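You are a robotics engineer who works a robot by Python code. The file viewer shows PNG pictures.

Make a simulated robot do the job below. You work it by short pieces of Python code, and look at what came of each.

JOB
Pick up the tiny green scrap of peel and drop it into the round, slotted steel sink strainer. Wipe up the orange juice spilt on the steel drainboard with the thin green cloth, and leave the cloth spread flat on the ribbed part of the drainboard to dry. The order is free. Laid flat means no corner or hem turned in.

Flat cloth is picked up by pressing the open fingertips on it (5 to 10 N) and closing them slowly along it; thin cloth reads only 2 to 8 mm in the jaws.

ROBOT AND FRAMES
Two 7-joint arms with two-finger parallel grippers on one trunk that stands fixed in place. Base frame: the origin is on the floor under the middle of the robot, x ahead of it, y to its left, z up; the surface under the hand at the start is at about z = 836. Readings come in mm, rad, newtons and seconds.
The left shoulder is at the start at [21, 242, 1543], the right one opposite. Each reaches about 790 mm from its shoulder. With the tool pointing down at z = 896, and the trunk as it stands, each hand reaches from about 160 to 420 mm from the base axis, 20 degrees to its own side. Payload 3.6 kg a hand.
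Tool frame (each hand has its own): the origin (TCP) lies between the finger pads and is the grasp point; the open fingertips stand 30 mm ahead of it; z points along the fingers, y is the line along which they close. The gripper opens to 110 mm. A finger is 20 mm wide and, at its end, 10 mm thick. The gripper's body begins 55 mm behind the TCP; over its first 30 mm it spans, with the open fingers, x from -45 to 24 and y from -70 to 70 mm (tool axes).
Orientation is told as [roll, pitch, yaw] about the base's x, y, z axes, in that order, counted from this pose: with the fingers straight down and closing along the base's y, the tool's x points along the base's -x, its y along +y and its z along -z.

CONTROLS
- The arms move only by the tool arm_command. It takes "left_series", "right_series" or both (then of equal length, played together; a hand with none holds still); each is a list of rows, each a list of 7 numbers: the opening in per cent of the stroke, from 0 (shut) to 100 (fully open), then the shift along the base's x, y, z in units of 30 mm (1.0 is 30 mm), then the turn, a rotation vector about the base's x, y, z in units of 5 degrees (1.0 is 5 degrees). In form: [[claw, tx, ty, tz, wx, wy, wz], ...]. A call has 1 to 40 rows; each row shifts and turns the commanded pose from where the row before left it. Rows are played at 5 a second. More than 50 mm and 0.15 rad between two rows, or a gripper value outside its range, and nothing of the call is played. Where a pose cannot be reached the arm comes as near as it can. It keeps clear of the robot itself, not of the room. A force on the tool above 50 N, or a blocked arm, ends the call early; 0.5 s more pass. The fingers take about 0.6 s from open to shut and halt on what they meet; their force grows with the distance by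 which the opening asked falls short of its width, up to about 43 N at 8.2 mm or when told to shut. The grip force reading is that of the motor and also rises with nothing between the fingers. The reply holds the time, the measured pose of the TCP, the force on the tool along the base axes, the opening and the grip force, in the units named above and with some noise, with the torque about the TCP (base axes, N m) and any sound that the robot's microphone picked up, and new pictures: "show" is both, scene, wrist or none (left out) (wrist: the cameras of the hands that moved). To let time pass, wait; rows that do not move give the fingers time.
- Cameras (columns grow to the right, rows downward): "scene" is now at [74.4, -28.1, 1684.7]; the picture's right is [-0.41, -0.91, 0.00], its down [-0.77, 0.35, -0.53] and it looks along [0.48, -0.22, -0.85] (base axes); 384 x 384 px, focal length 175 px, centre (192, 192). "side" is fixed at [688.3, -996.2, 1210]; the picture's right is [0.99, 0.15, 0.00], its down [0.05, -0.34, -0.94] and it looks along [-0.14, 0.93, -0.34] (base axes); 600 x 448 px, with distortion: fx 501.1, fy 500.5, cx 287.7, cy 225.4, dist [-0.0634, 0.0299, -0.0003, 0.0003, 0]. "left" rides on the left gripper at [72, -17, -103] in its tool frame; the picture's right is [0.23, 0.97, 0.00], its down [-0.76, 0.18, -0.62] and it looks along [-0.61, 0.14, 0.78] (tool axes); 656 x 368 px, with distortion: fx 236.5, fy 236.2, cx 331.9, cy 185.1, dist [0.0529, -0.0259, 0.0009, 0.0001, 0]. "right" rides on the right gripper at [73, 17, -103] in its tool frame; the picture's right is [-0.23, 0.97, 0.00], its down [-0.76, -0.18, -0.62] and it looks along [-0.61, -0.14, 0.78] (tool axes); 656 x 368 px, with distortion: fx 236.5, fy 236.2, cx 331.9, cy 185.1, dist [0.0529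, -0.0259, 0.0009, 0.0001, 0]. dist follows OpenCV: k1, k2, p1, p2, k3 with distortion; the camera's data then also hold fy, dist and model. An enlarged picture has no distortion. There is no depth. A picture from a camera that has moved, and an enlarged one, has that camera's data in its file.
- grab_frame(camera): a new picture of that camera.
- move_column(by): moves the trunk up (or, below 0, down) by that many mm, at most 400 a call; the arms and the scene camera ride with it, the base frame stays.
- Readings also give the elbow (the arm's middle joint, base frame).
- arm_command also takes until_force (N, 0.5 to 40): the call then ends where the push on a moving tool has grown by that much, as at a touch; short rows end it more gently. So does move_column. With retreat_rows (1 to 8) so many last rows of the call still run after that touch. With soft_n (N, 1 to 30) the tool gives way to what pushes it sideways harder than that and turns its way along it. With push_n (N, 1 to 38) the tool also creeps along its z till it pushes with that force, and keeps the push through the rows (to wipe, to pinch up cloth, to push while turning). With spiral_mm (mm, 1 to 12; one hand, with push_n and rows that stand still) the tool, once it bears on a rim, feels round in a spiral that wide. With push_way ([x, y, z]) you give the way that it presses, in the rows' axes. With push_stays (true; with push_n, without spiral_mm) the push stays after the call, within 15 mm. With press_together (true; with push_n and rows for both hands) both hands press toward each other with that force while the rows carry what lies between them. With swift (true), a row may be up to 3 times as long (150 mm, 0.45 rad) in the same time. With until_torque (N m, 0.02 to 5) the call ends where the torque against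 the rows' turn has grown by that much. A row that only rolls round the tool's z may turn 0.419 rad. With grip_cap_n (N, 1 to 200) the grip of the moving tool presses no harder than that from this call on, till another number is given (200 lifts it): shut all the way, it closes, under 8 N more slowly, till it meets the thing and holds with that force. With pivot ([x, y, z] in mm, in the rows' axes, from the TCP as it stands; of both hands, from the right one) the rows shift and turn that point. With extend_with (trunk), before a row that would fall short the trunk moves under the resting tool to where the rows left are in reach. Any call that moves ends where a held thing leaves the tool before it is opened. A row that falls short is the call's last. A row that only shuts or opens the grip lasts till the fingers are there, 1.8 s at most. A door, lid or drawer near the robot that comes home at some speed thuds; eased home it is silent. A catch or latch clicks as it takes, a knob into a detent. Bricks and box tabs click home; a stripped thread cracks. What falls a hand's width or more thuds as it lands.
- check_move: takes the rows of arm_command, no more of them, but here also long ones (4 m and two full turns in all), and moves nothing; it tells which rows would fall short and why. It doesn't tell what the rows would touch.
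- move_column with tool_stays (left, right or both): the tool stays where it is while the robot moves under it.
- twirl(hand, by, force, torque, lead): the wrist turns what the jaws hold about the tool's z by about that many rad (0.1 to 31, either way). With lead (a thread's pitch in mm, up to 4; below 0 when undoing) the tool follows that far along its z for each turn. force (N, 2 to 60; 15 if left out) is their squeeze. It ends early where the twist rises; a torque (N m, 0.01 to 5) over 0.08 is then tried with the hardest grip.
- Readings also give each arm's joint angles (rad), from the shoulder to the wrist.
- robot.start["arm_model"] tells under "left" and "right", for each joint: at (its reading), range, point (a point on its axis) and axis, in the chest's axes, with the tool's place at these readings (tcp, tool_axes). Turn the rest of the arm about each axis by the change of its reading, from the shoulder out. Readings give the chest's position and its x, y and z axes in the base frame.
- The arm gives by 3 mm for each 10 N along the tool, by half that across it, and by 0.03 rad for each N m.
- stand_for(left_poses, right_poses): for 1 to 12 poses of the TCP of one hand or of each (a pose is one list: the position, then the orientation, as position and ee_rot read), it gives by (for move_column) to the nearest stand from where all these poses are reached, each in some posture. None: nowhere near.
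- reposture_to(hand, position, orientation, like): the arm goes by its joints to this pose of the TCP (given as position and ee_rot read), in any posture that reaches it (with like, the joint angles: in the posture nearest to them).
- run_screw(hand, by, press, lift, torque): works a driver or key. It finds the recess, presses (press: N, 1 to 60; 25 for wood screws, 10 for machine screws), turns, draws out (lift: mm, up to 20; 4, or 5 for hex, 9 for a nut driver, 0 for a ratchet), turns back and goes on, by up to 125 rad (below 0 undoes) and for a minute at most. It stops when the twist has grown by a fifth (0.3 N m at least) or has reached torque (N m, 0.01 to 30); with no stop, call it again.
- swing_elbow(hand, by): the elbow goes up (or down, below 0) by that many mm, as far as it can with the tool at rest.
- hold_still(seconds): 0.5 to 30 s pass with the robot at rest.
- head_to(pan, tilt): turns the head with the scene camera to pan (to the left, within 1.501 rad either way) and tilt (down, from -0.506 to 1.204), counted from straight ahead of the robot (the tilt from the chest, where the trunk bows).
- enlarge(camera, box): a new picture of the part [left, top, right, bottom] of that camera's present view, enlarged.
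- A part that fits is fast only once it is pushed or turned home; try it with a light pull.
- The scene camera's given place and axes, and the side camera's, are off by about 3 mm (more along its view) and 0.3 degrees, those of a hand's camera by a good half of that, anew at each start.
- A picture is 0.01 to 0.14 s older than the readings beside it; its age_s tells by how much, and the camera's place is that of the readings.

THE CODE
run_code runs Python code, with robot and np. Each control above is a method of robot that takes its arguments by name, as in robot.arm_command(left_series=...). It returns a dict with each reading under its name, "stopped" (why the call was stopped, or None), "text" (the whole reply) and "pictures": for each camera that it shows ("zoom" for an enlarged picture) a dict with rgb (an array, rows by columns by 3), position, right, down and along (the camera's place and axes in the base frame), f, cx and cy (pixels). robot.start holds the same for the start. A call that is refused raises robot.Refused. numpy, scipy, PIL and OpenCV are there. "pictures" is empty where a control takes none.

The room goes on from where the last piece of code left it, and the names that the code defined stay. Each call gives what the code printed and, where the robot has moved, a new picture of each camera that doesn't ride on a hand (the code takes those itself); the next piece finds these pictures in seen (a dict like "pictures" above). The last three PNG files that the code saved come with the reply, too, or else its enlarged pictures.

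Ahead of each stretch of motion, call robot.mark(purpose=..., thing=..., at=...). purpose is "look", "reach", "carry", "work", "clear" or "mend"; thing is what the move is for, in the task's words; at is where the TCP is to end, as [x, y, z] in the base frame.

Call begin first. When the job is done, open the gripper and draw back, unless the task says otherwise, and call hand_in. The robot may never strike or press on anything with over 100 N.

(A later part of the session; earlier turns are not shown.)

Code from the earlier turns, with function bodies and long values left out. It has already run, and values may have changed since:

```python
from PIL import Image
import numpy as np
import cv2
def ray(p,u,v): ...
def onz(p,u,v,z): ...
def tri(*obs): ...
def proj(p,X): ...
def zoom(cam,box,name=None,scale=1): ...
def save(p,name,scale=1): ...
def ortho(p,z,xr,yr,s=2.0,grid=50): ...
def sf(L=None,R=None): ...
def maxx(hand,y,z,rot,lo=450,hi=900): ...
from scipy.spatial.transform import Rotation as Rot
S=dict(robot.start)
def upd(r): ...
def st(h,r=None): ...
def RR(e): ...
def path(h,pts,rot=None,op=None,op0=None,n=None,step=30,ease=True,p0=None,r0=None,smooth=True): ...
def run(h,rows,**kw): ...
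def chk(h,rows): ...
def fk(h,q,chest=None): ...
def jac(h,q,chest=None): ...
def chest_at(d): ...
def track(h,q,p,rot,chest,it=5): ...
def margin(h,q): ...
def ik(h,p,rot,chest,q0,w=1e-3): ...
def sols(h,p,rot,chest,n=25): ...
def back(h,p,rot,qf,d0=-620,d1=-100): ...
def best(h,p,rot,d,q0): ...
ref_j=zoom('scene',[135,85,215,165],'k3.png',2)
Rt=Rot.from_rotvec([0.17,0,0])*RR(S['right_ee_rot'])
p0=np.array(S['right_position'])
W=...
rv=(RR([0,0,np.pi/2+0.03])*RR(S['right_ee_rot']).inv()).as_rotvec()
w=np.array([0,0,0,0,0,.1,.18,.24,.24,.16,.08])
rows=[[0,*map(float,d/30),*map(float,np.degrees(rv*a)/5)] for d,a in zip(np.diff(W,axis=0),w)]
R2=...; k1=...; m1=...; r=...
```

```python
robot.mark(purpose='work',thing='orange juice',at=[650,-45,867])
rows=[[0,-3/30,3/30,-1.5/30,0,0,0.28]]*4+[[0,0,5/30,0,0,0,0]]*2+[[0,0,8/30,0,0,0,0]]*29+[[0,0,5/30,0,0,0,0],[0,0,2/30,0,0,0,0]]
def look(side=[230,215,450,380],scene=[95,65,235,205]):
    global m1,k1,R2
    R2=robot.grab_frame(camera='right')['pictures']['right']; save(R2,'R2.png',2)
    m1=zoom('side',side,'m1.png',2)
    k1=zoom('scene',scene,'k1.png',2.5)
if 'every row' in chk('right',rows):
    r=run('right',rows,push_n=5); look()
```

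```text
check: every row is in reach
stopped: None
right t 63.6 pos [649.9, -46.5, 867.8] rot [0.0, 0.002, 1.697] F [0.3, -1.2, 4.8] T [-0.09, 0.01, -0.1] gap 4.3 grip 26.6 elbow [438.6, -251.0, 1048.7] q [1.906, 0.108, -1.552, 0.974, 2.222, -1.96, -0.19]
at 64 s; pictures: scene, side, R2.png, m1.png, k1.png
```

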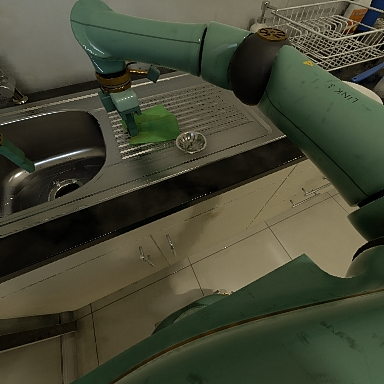

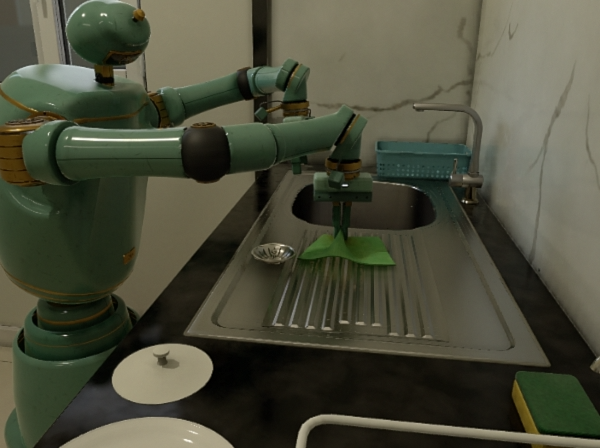

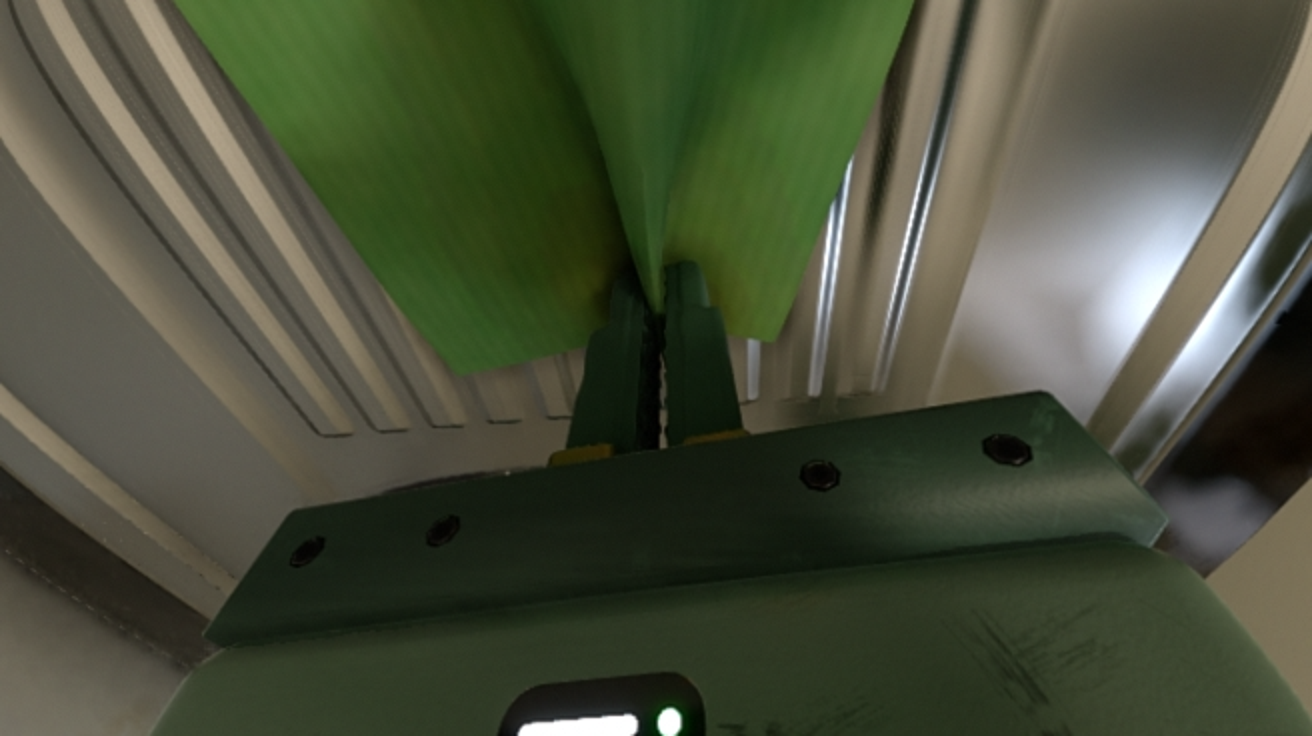

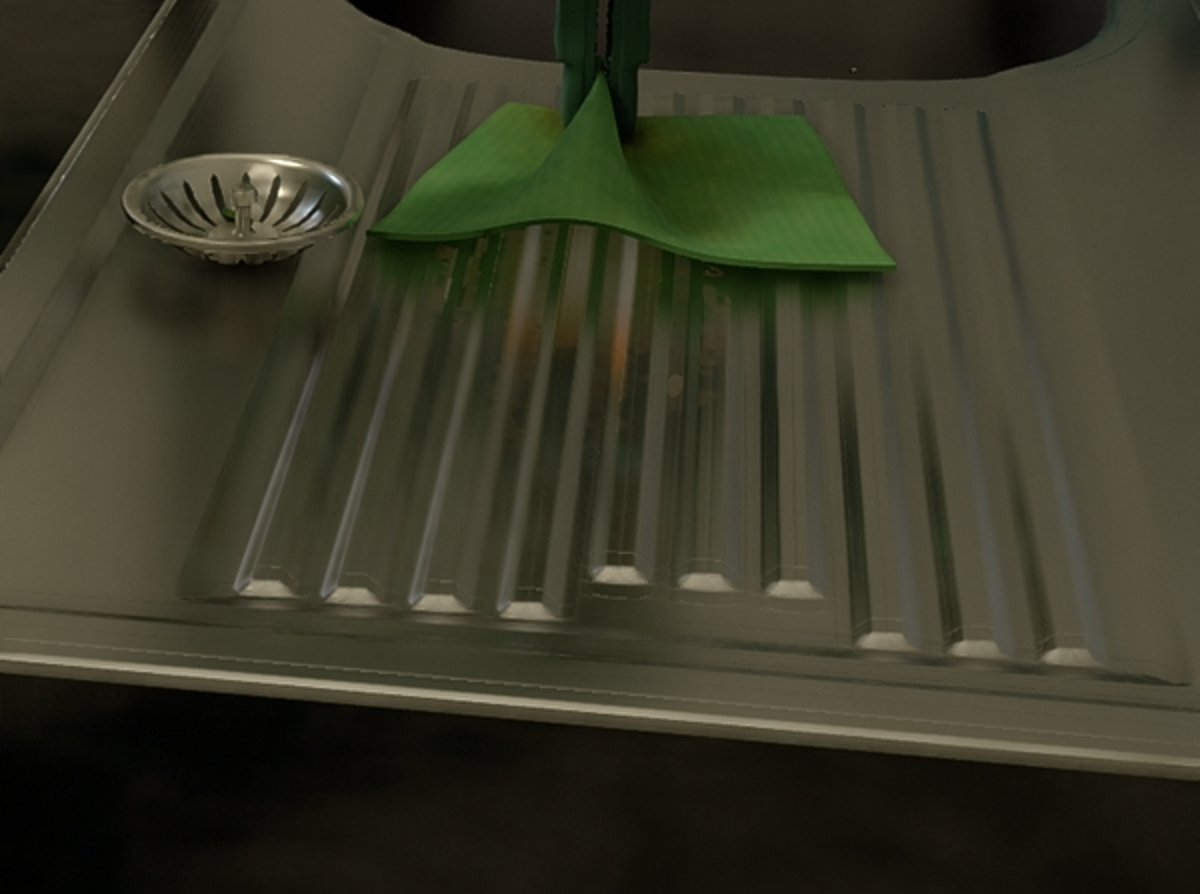

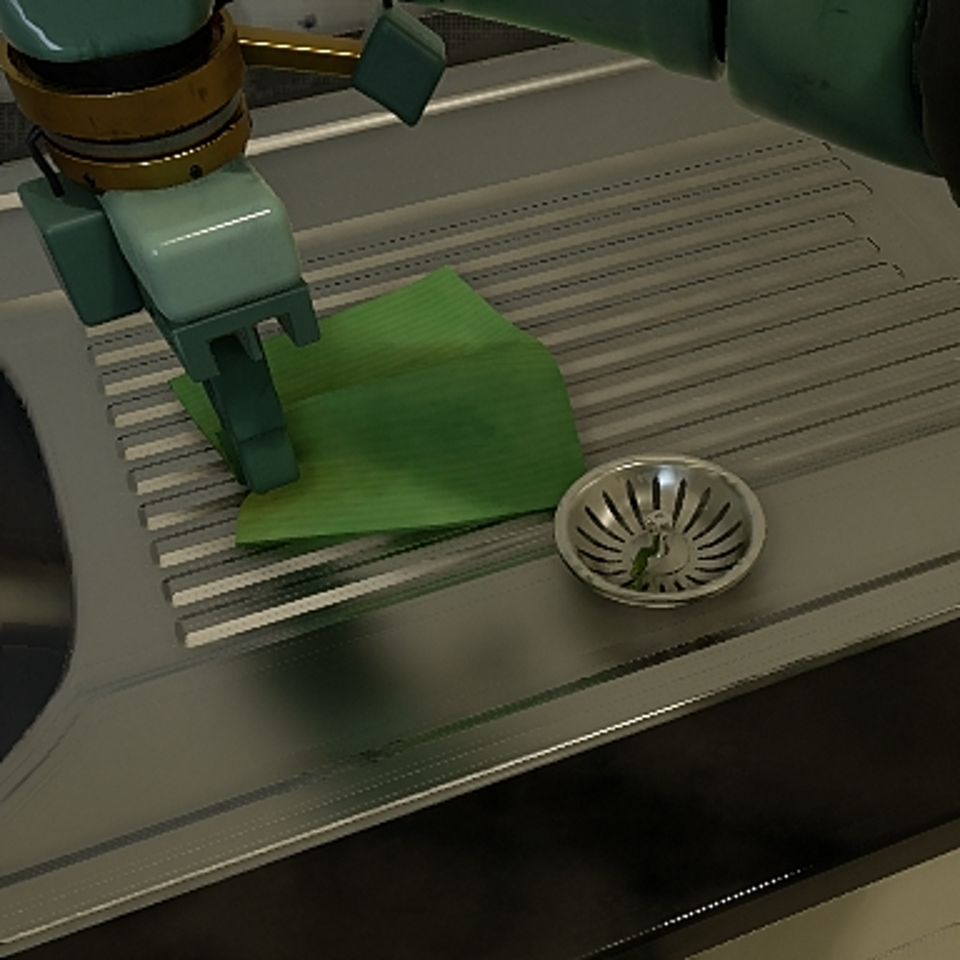

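```python
def gain(p,name,g=1.8,scale=2):
    im=np.clip(np.asarray(p['rgb']).astype(float)*g,0,255).astype(np.uint8)
    Image.fromarray(im).resize((int(im.shape[1]*scale),int(im.shape[0]*scale)),Image.BICUBIC).save(name)
s1=zoom('side',[290,240,390,315]); gain(s1,'s1.png')
s2=zoom('scene',[155,90,219,154]); gain(s2,'s2.png',1.8,2.5)
print('rear near',onz(m1,368/2,231/2,839).round(),'rear far',onz(m1,895/2,265/2,839).round(),'front near',onz(R2,776/2,341/2,839).round(),'front far',onz(R2,456/2,375/2,839).round())
print('traces',[onz(m1,u/2,v/2,833).round() for u,v in[(675,385),(712,270),(450,255),(455,300),(712,340)]])
```

```text
rear near [ 577. -157.  839.] rear far [ 755. -158.  839.] front near [616. -25. 839.] front far [729. -22. 839.]
traces [array([ 685., -246.,  833.]), array([ 695., -158.,  833.]), array([ 606., -159.,  833.]), array([ 611., -195.,  833.]), array([ 695., -212.,  833.])]
at 64 s; pictures: s1.png, s2.png
```

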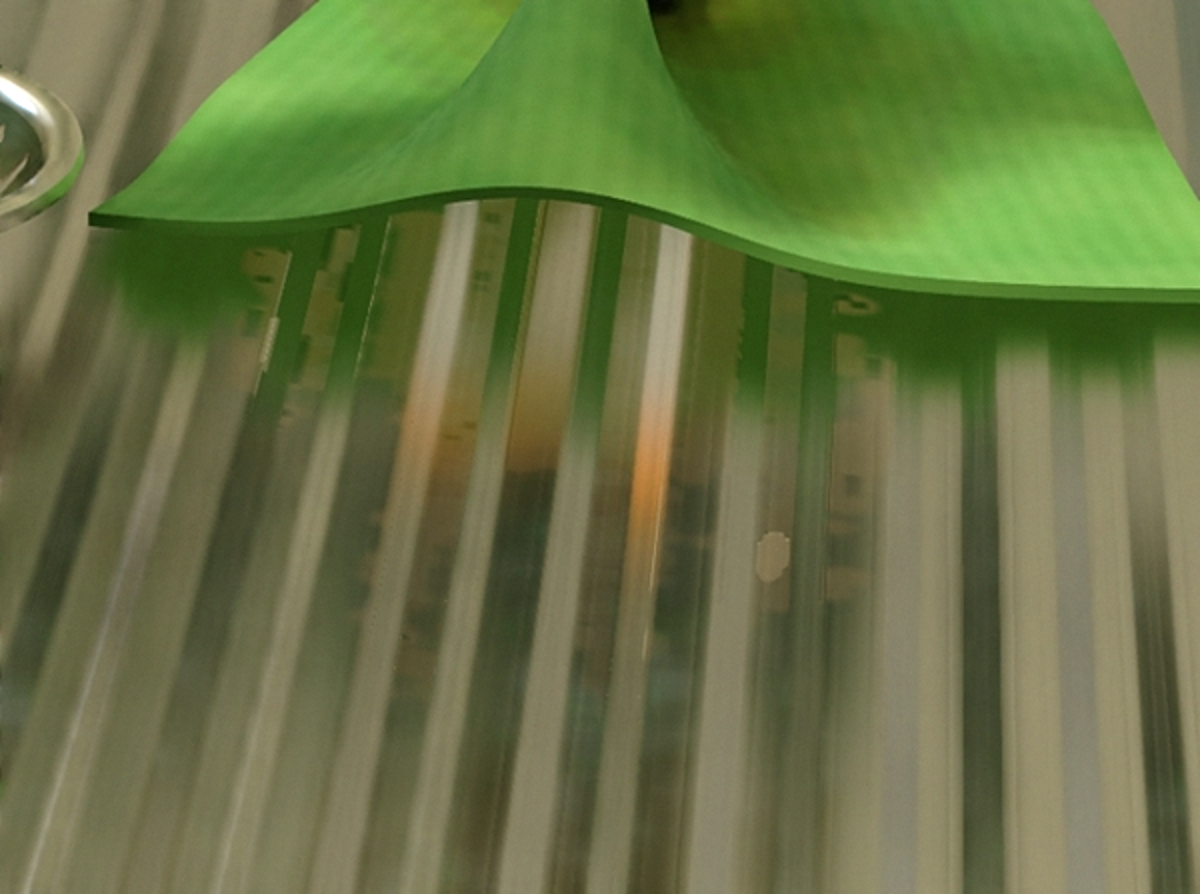

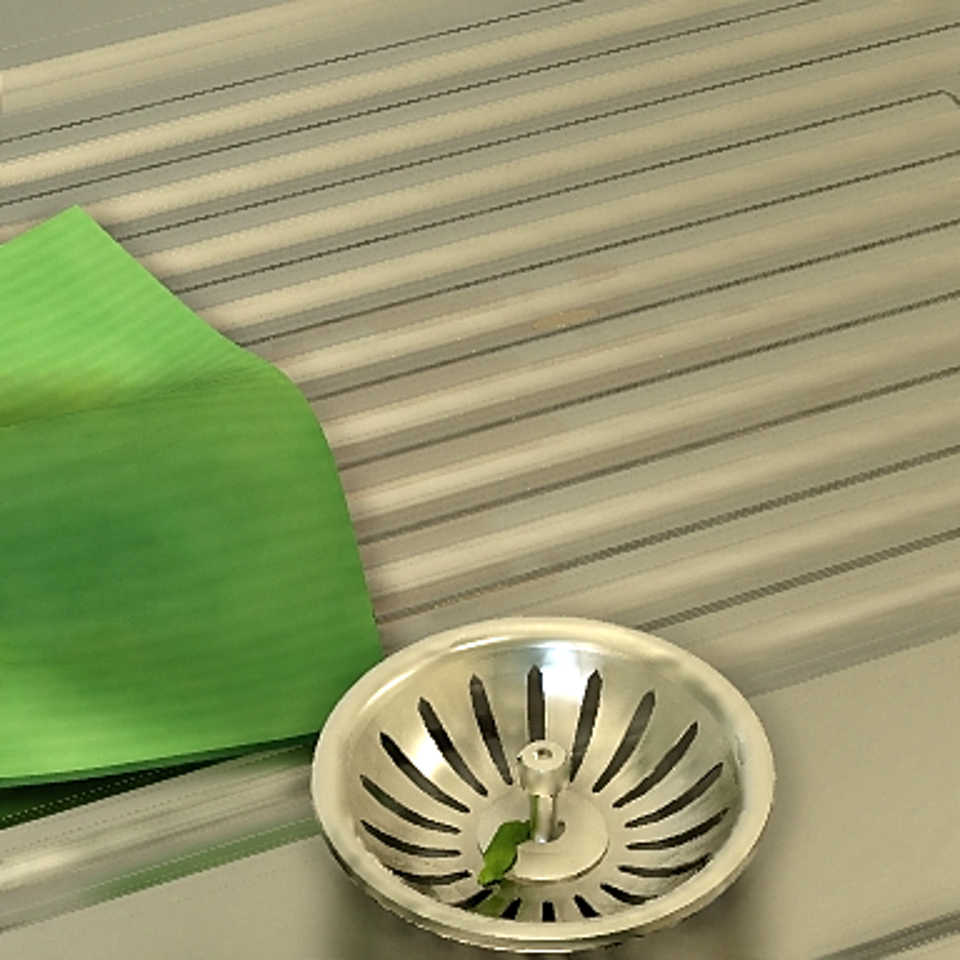

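```python
robot.mark(purpose='work',thing='orange juice',at=[680,-268,868])
rows=[[0,2/30,-4/30,0,0,0,-0.1]]+[[0,3.5/30,-8/30,0,0,0,-0.1]]*8+[[0,0,-8/30,0,0,0,0]]*2
r=run('right',rows,push_n=5); look()
```

```text
stopped: None
right t 66.2 pos [679.1, -128.6, 868.3] rot [-0.001, -0.003, 1.625] F [-0.4, 2.1, 5.4] T [0.06, 0.0, 0.0] gap 4.3 grip 26.6 elbow [439.9, -288.2, 1045.4] q [1.888, 0.241, -1.517, 0.923, 2.201, -1.984, -0.29]
at 66 s; pictures: scene, side, R2.png, m1.png, k1.png
```

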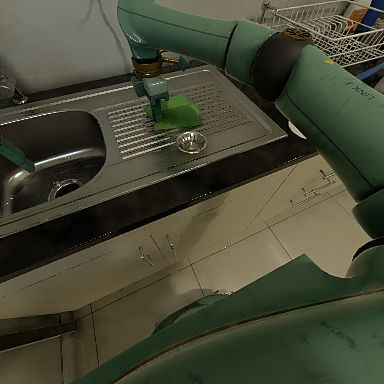

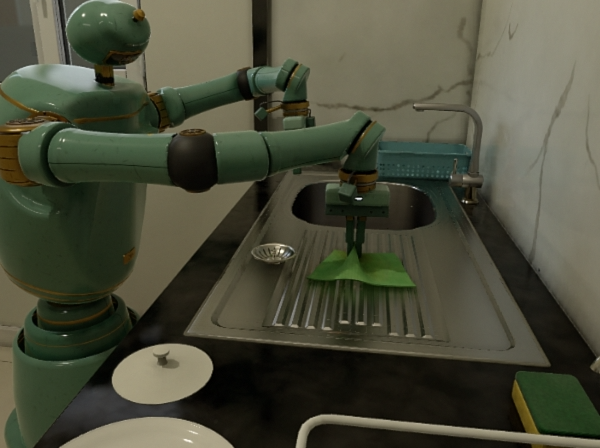

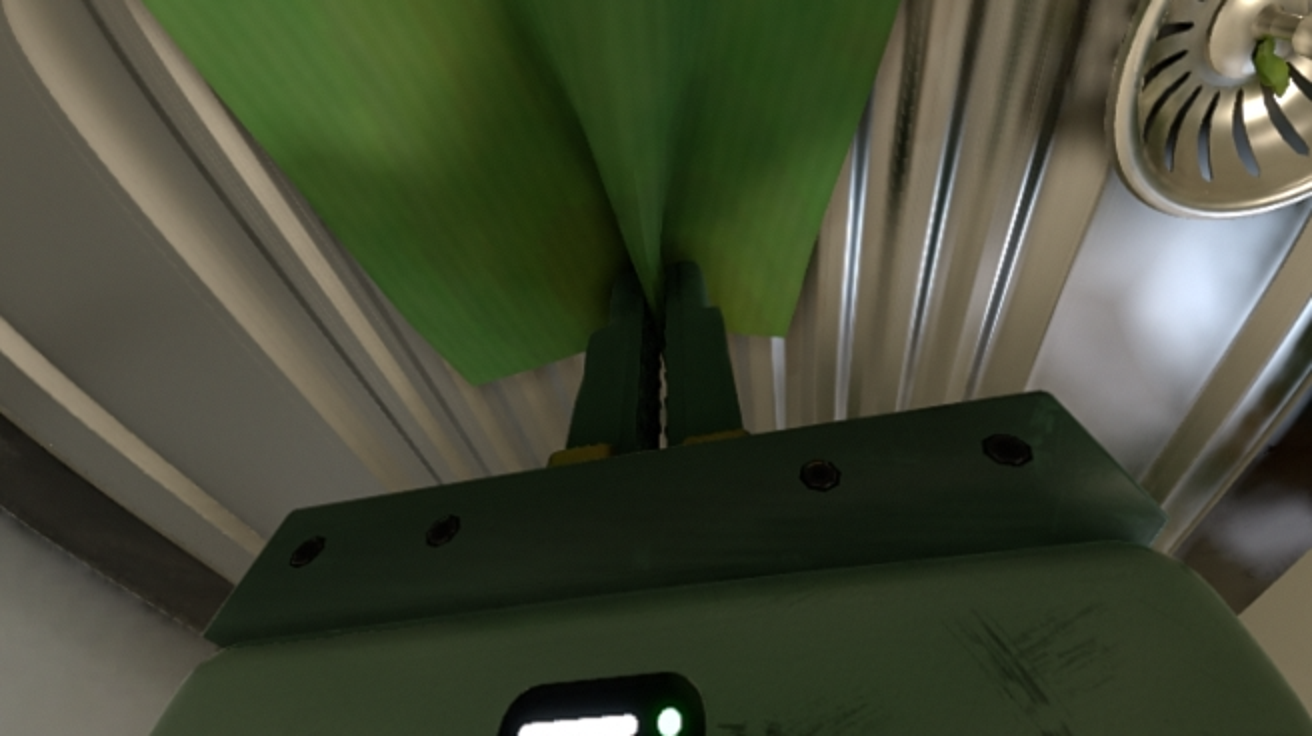

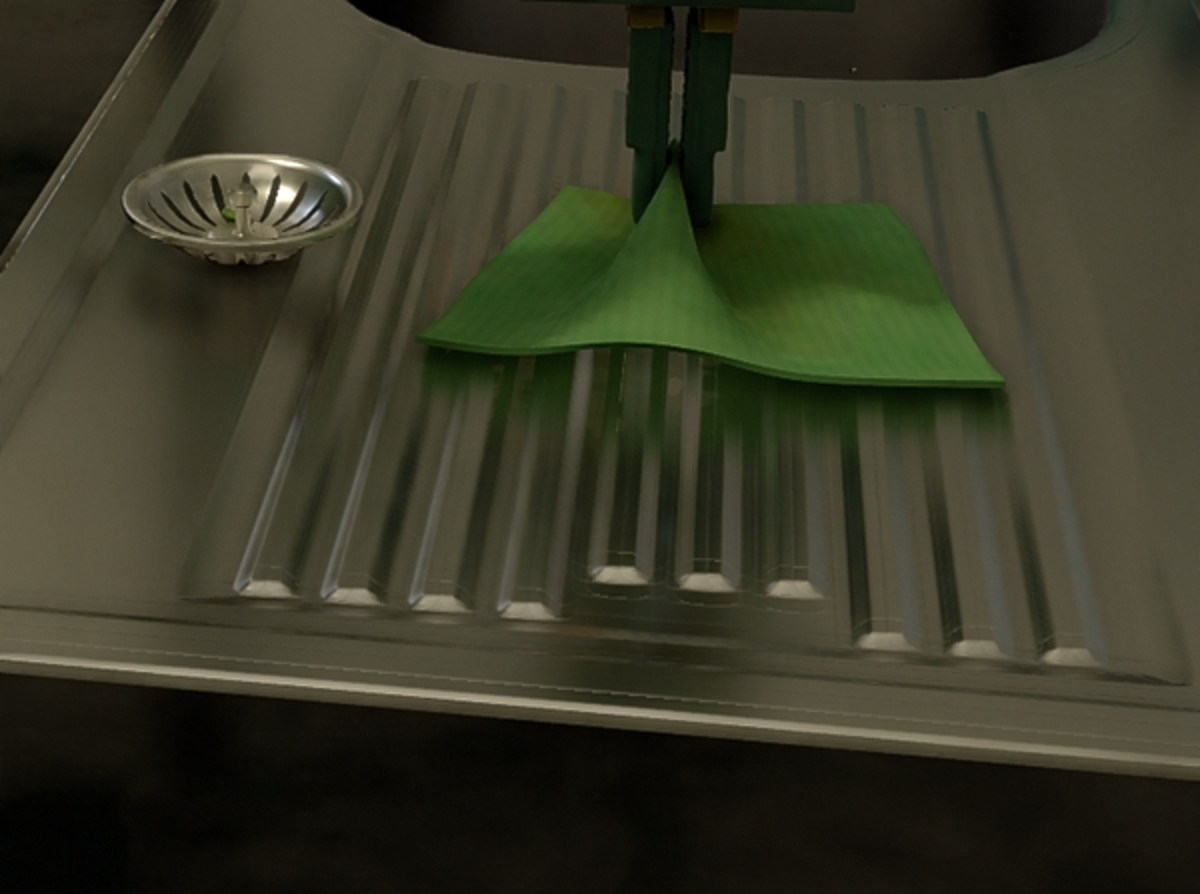

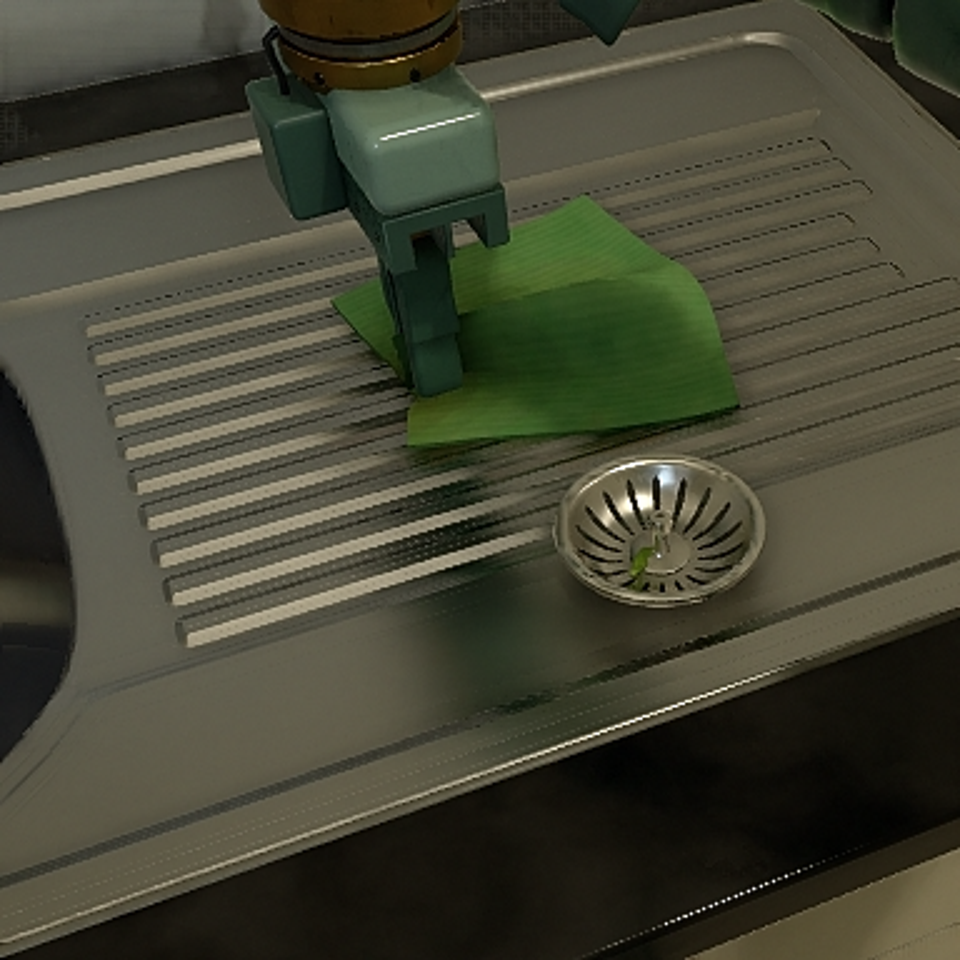

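```python
rows=[[0,0,-5/30,0,0,0,0]]+[[0,0,-8/30,0,0,0,0]]*16+[[0,0,-4/30,0,0,0,0]]
r=run('right',rows,push_n=5)
s1=zoom('side',[290,235,400,317]); gain(s1,'s1.png')
s2=zoom('scene',[135,92,199,156]); gain(s2,'s2.png',1.8,2.5)
k1=zoom('scene',[130,60,270,200],'k1.png',2.5)
```

```text
stopped: None
right t 70.3 pos [680.0, -265.1, 867.5] rot [0.001, -0.003, 1.623] F [-0.3, 1.7, 5.2] T [0.03, 0.03, -0.01] gap 4.3 grip 26.2 elbow [412.8, -371.9, 1037.7] q [1.859, 0.527, -1.456, 1.014, 2.18, -2.028, -0.464]
at 70 s; pictures: scene, side, s1.png, s2.png, k1.png
```

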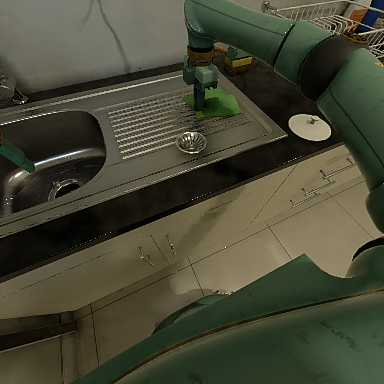

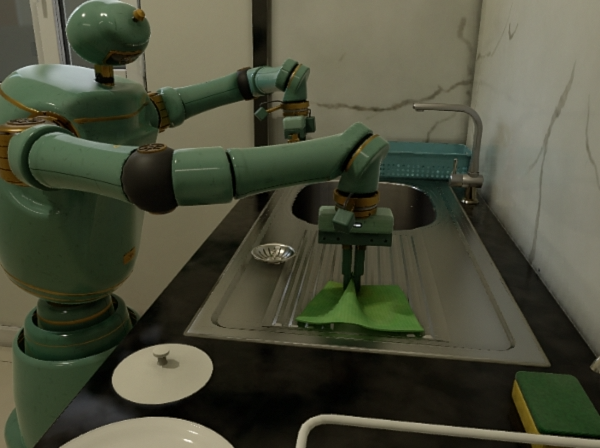

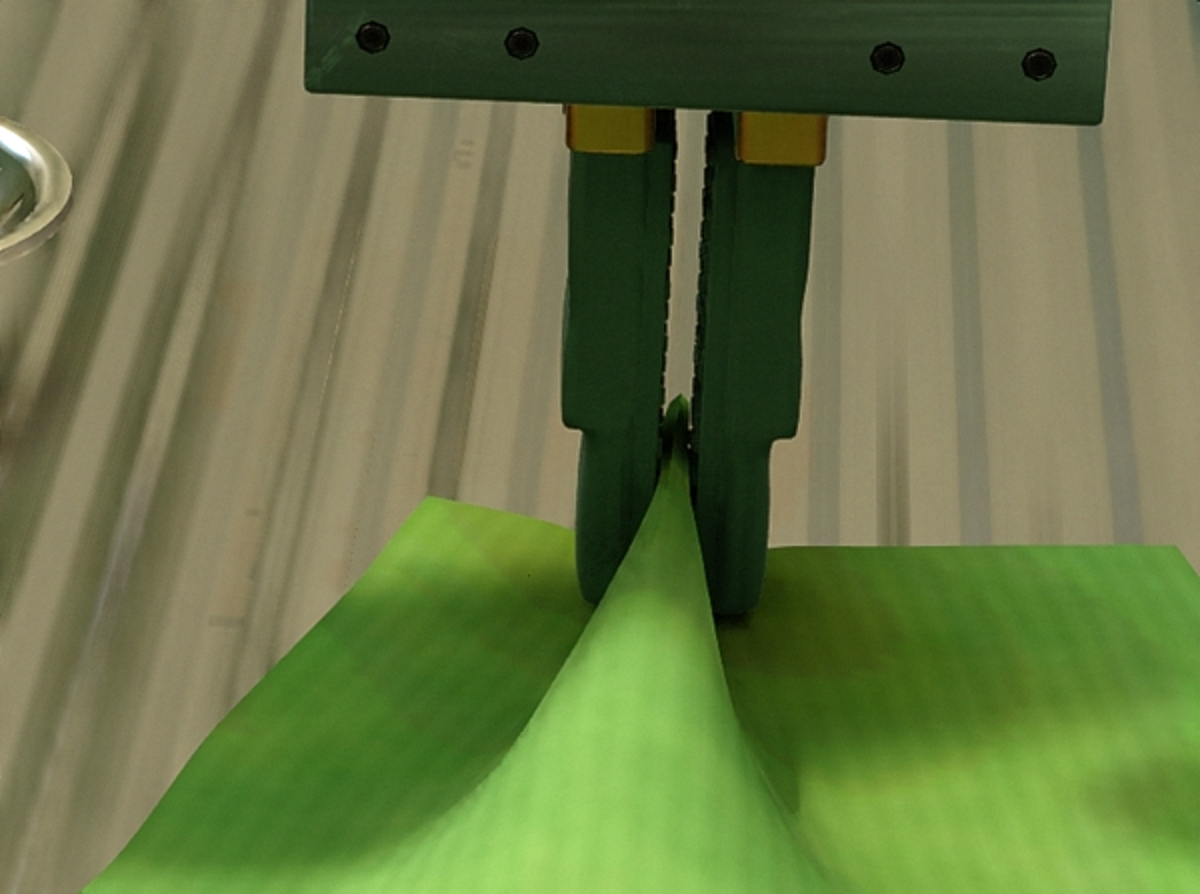

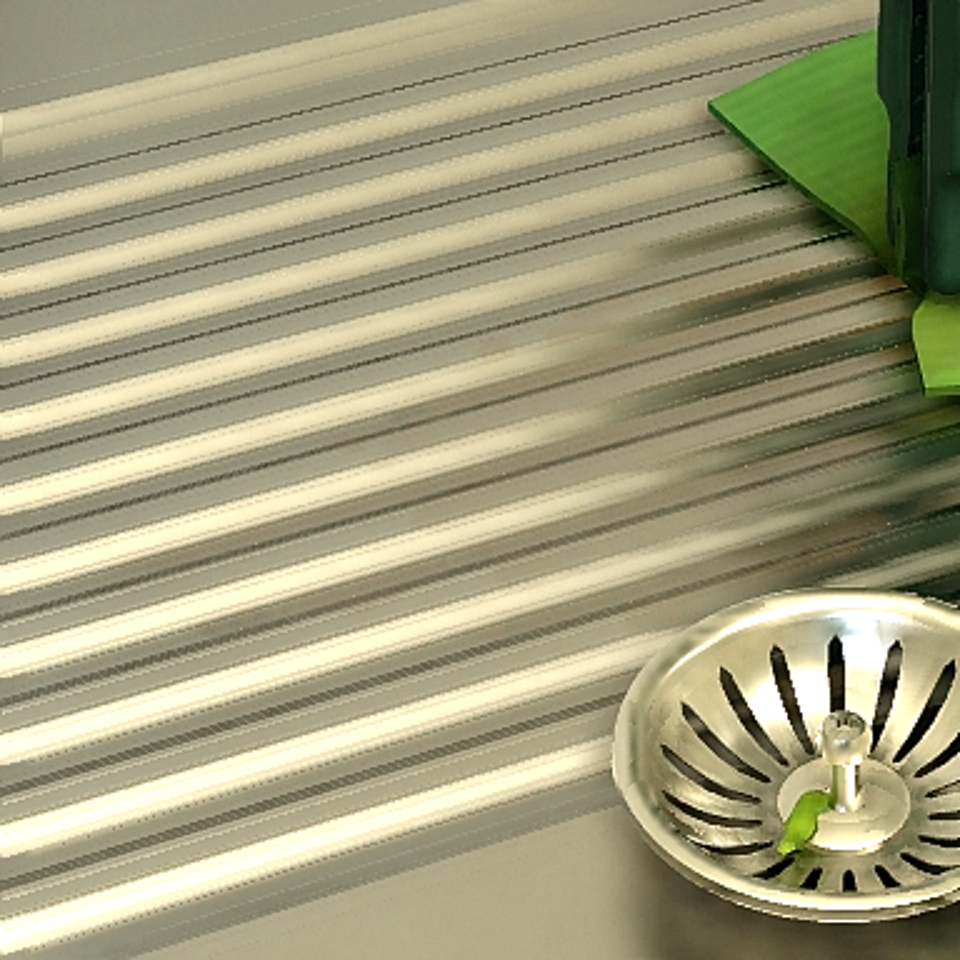

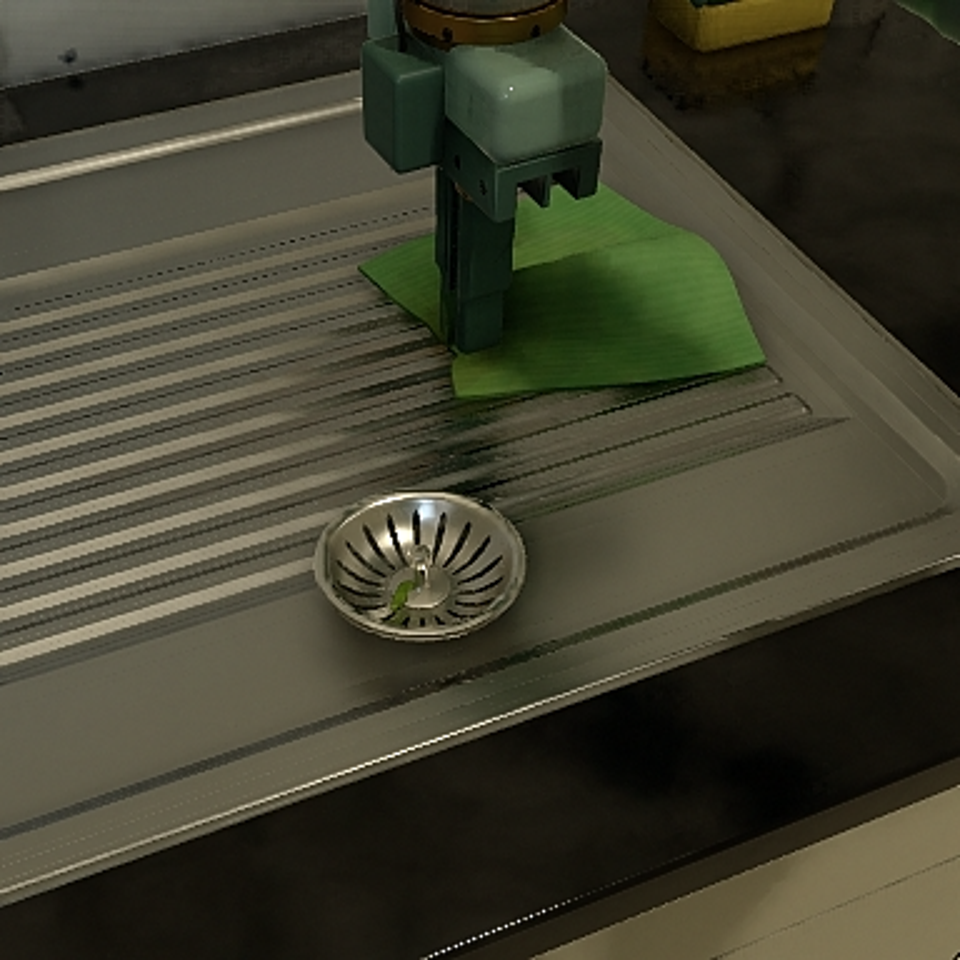

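```python
def avgzoom(cam,box,n=4):
    ps=[zoom(cam,box) for _ in range(n)]; p=dict(ps[0]); p['rgb']=np.mean([np.asarray(x['rgb']).astype(float) for x in ps],0); return p
def tint(p,name,z=834,xr=(560,800),yr=(-390,20),lo=0.0,hi=0.08):
    im=cv2.GaussianBlur(np.asarray(p['rgb']).astype(np.float32),(0,0),1.0)
    t=(im[...,0]-im[...,1])/(im.mean(-1)+5)-0.15*(im[...,1]-im[...,2])/(im.mean(-1)+5)
    t-=np.median(t)
    g=np.clip((t+0.02-lo)/(hi+0.02-lo)*255,0,255).astype(np.uint8)
    q=dict(p); q['rgb']=cv2.applyColorMap(g,cv2.COLORMAP_INFERNO)[...,::-1]
    Image.fromarray(np.vstack([ortho(q,z,xr,yr,2.2),ortho(dict(p,rgb=np.clip(np.asarray(p['rgb'])*1.5,0,255)),z,xr,yr,2.2)])).save(name)
t1=avgzoom('scene',[120,70,240,190]); tint(t1,'t1.png')
tint(ref_j,'t0.png',hi=0.5)
```

```text
at 70 s; pictures: t1.png, t0.png
```

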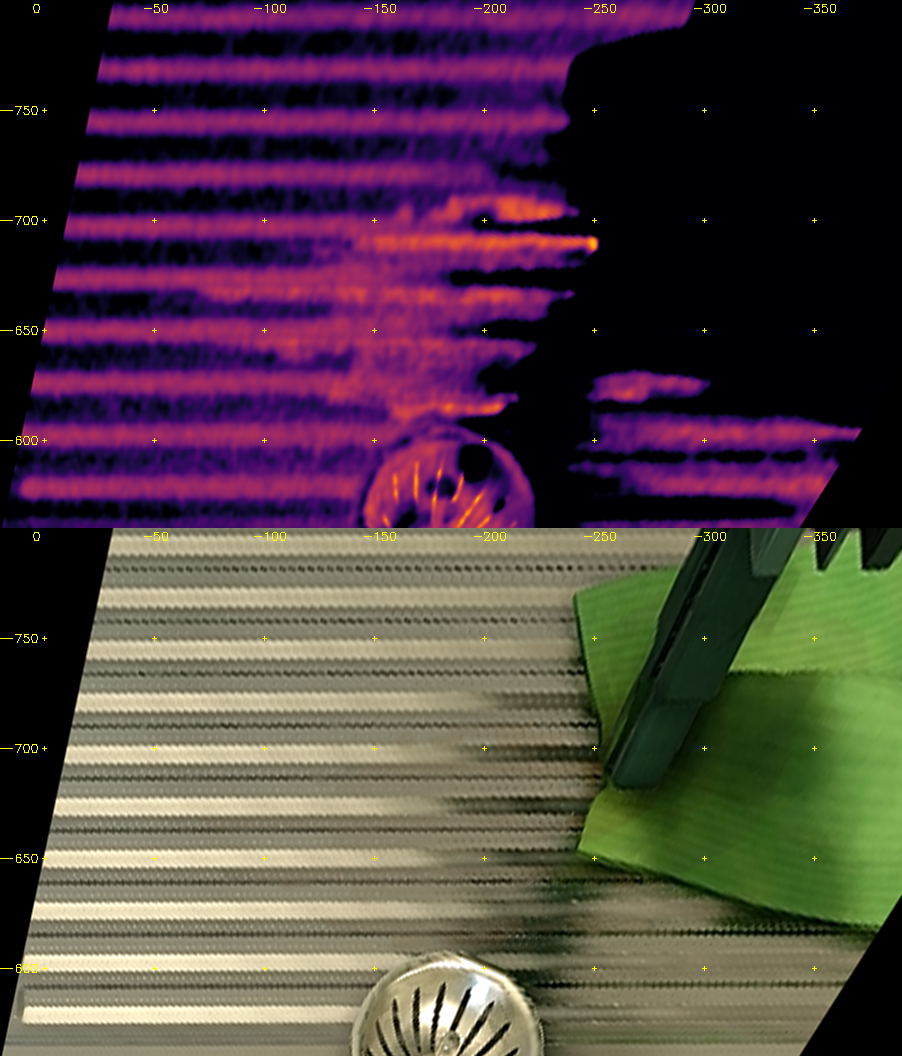

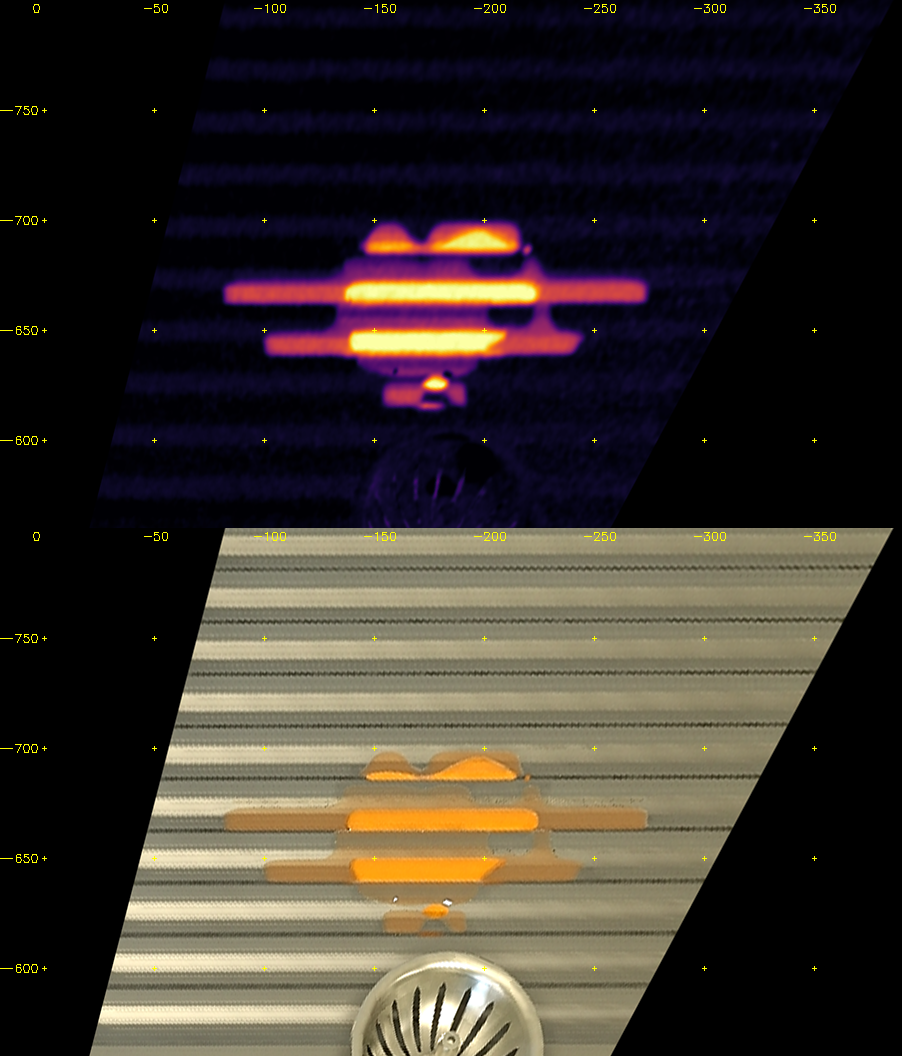

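```python
robot.mark(purpose='work',thing='orange juice',at=[622,-55,868])
rows=path('right',[[628,-264,S['right_position'][2]],[622,-238,S['right_position'][2]]],rot=[0,0,np.pi/2+0.42],op=0,n=10,ease=False)
r=run('right',rows,push_n=6); look(scene=[130,60,270,200])
```

```text
stopped: None
right t 72.8 pos [621.1, -239.4, 867.4] rot [-0.004, 0.005, 1.984] F [1.7, -0.4, 5.5] T [-0.03, -0.09, -0.07] gap 4.3 grip 26.4 elbow [387.3, -412.6, 1031.7] q [1.831, 0.67, -1.433, 1.421, 2.204, -2.056, -0.548]
at 73 s; pictures: scene, side, R2.png, m1.png, k1.png
```

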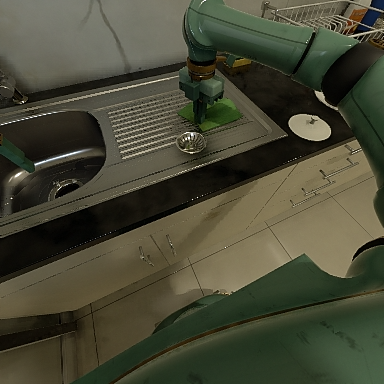

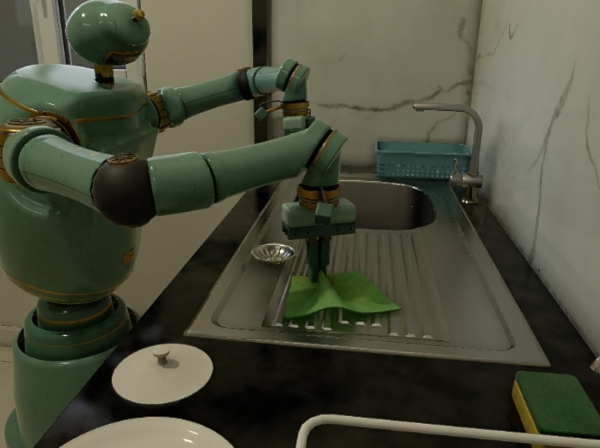

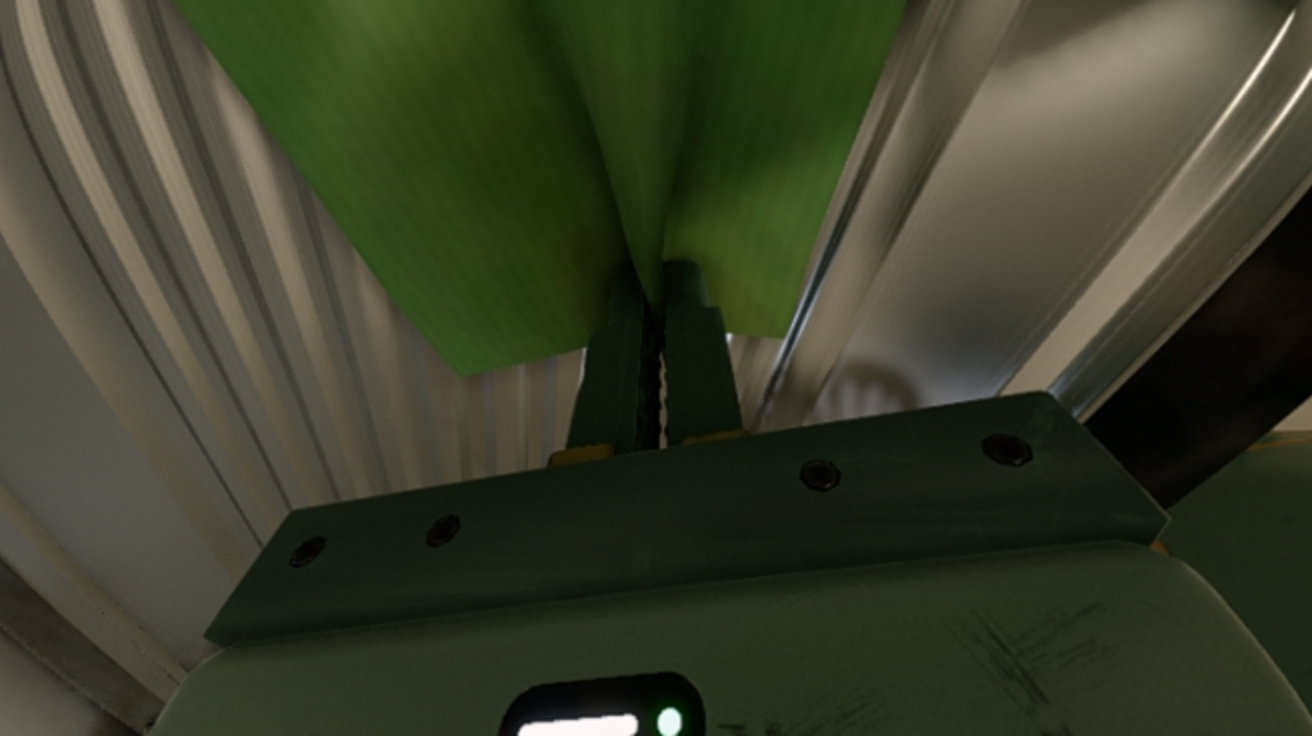

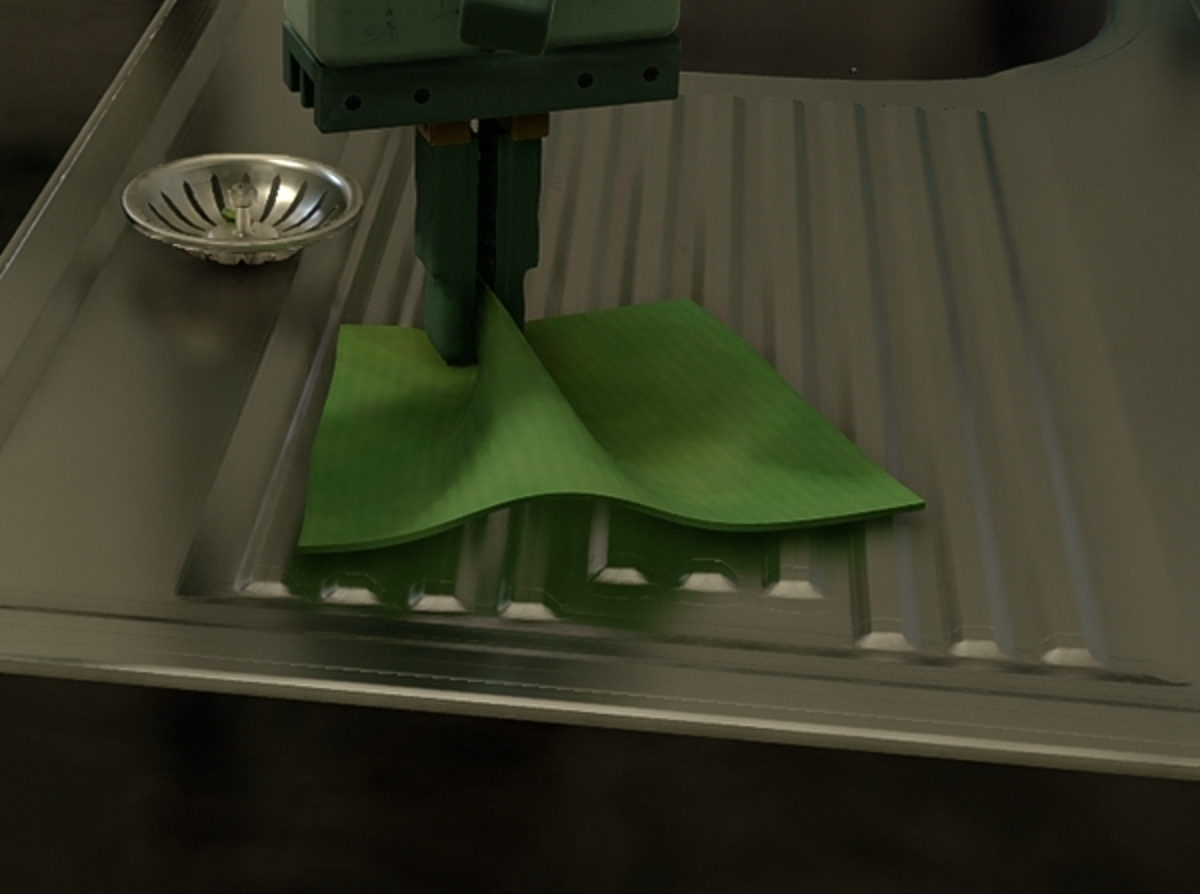

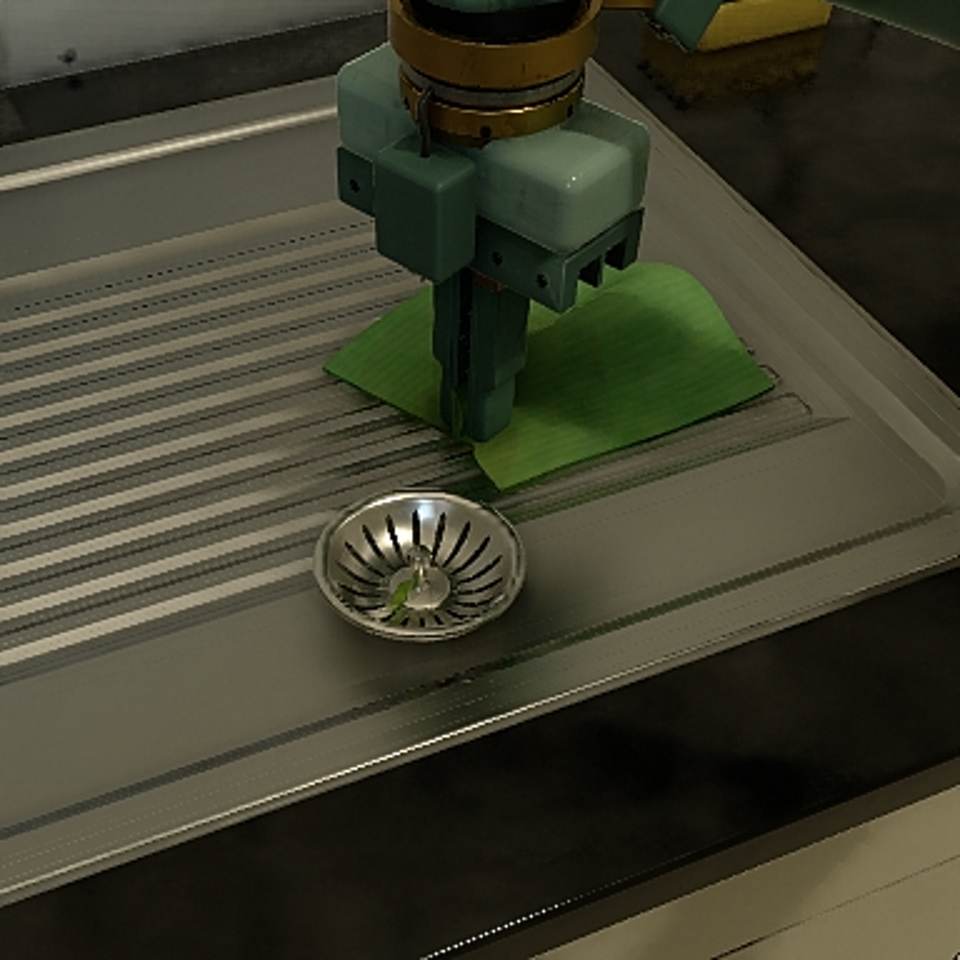

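```python
rows=[[0,0,4/30,0,0,0,0]]+[[0,0,7/30,0,0,0,0]]*26+[[0,0,3/30,0,0,0,0]]
r=run('right',rows,push_n=6)
s1=zoom('side',[280,225,410,322]); gain(s1,'s1.png')
t1=avgzoom('scene',[120,70,240,190]); tint(t1,'t1.png')
s2=zoom('scene',[155,90,219,154]); gain(s2,'s2.png',1.8,2.5)
```

```text
stopped: None
right t 78.8 pos [622.8, -52.0, 868.3] rot [-0.003, 0.003, 1.986] F [0.1, -1.5, 6.1] T [-0.02, 0.01, -0.1] gap 4.3 grip 26.1 elbow [440.3, -278.0, 1037.6] q [1.869, 0.199, -1.489, 1.19, 2.199, -2.016, -0.326]
at 79 s; pictures: scene, side, s1.png, t1.png, s2.png
```

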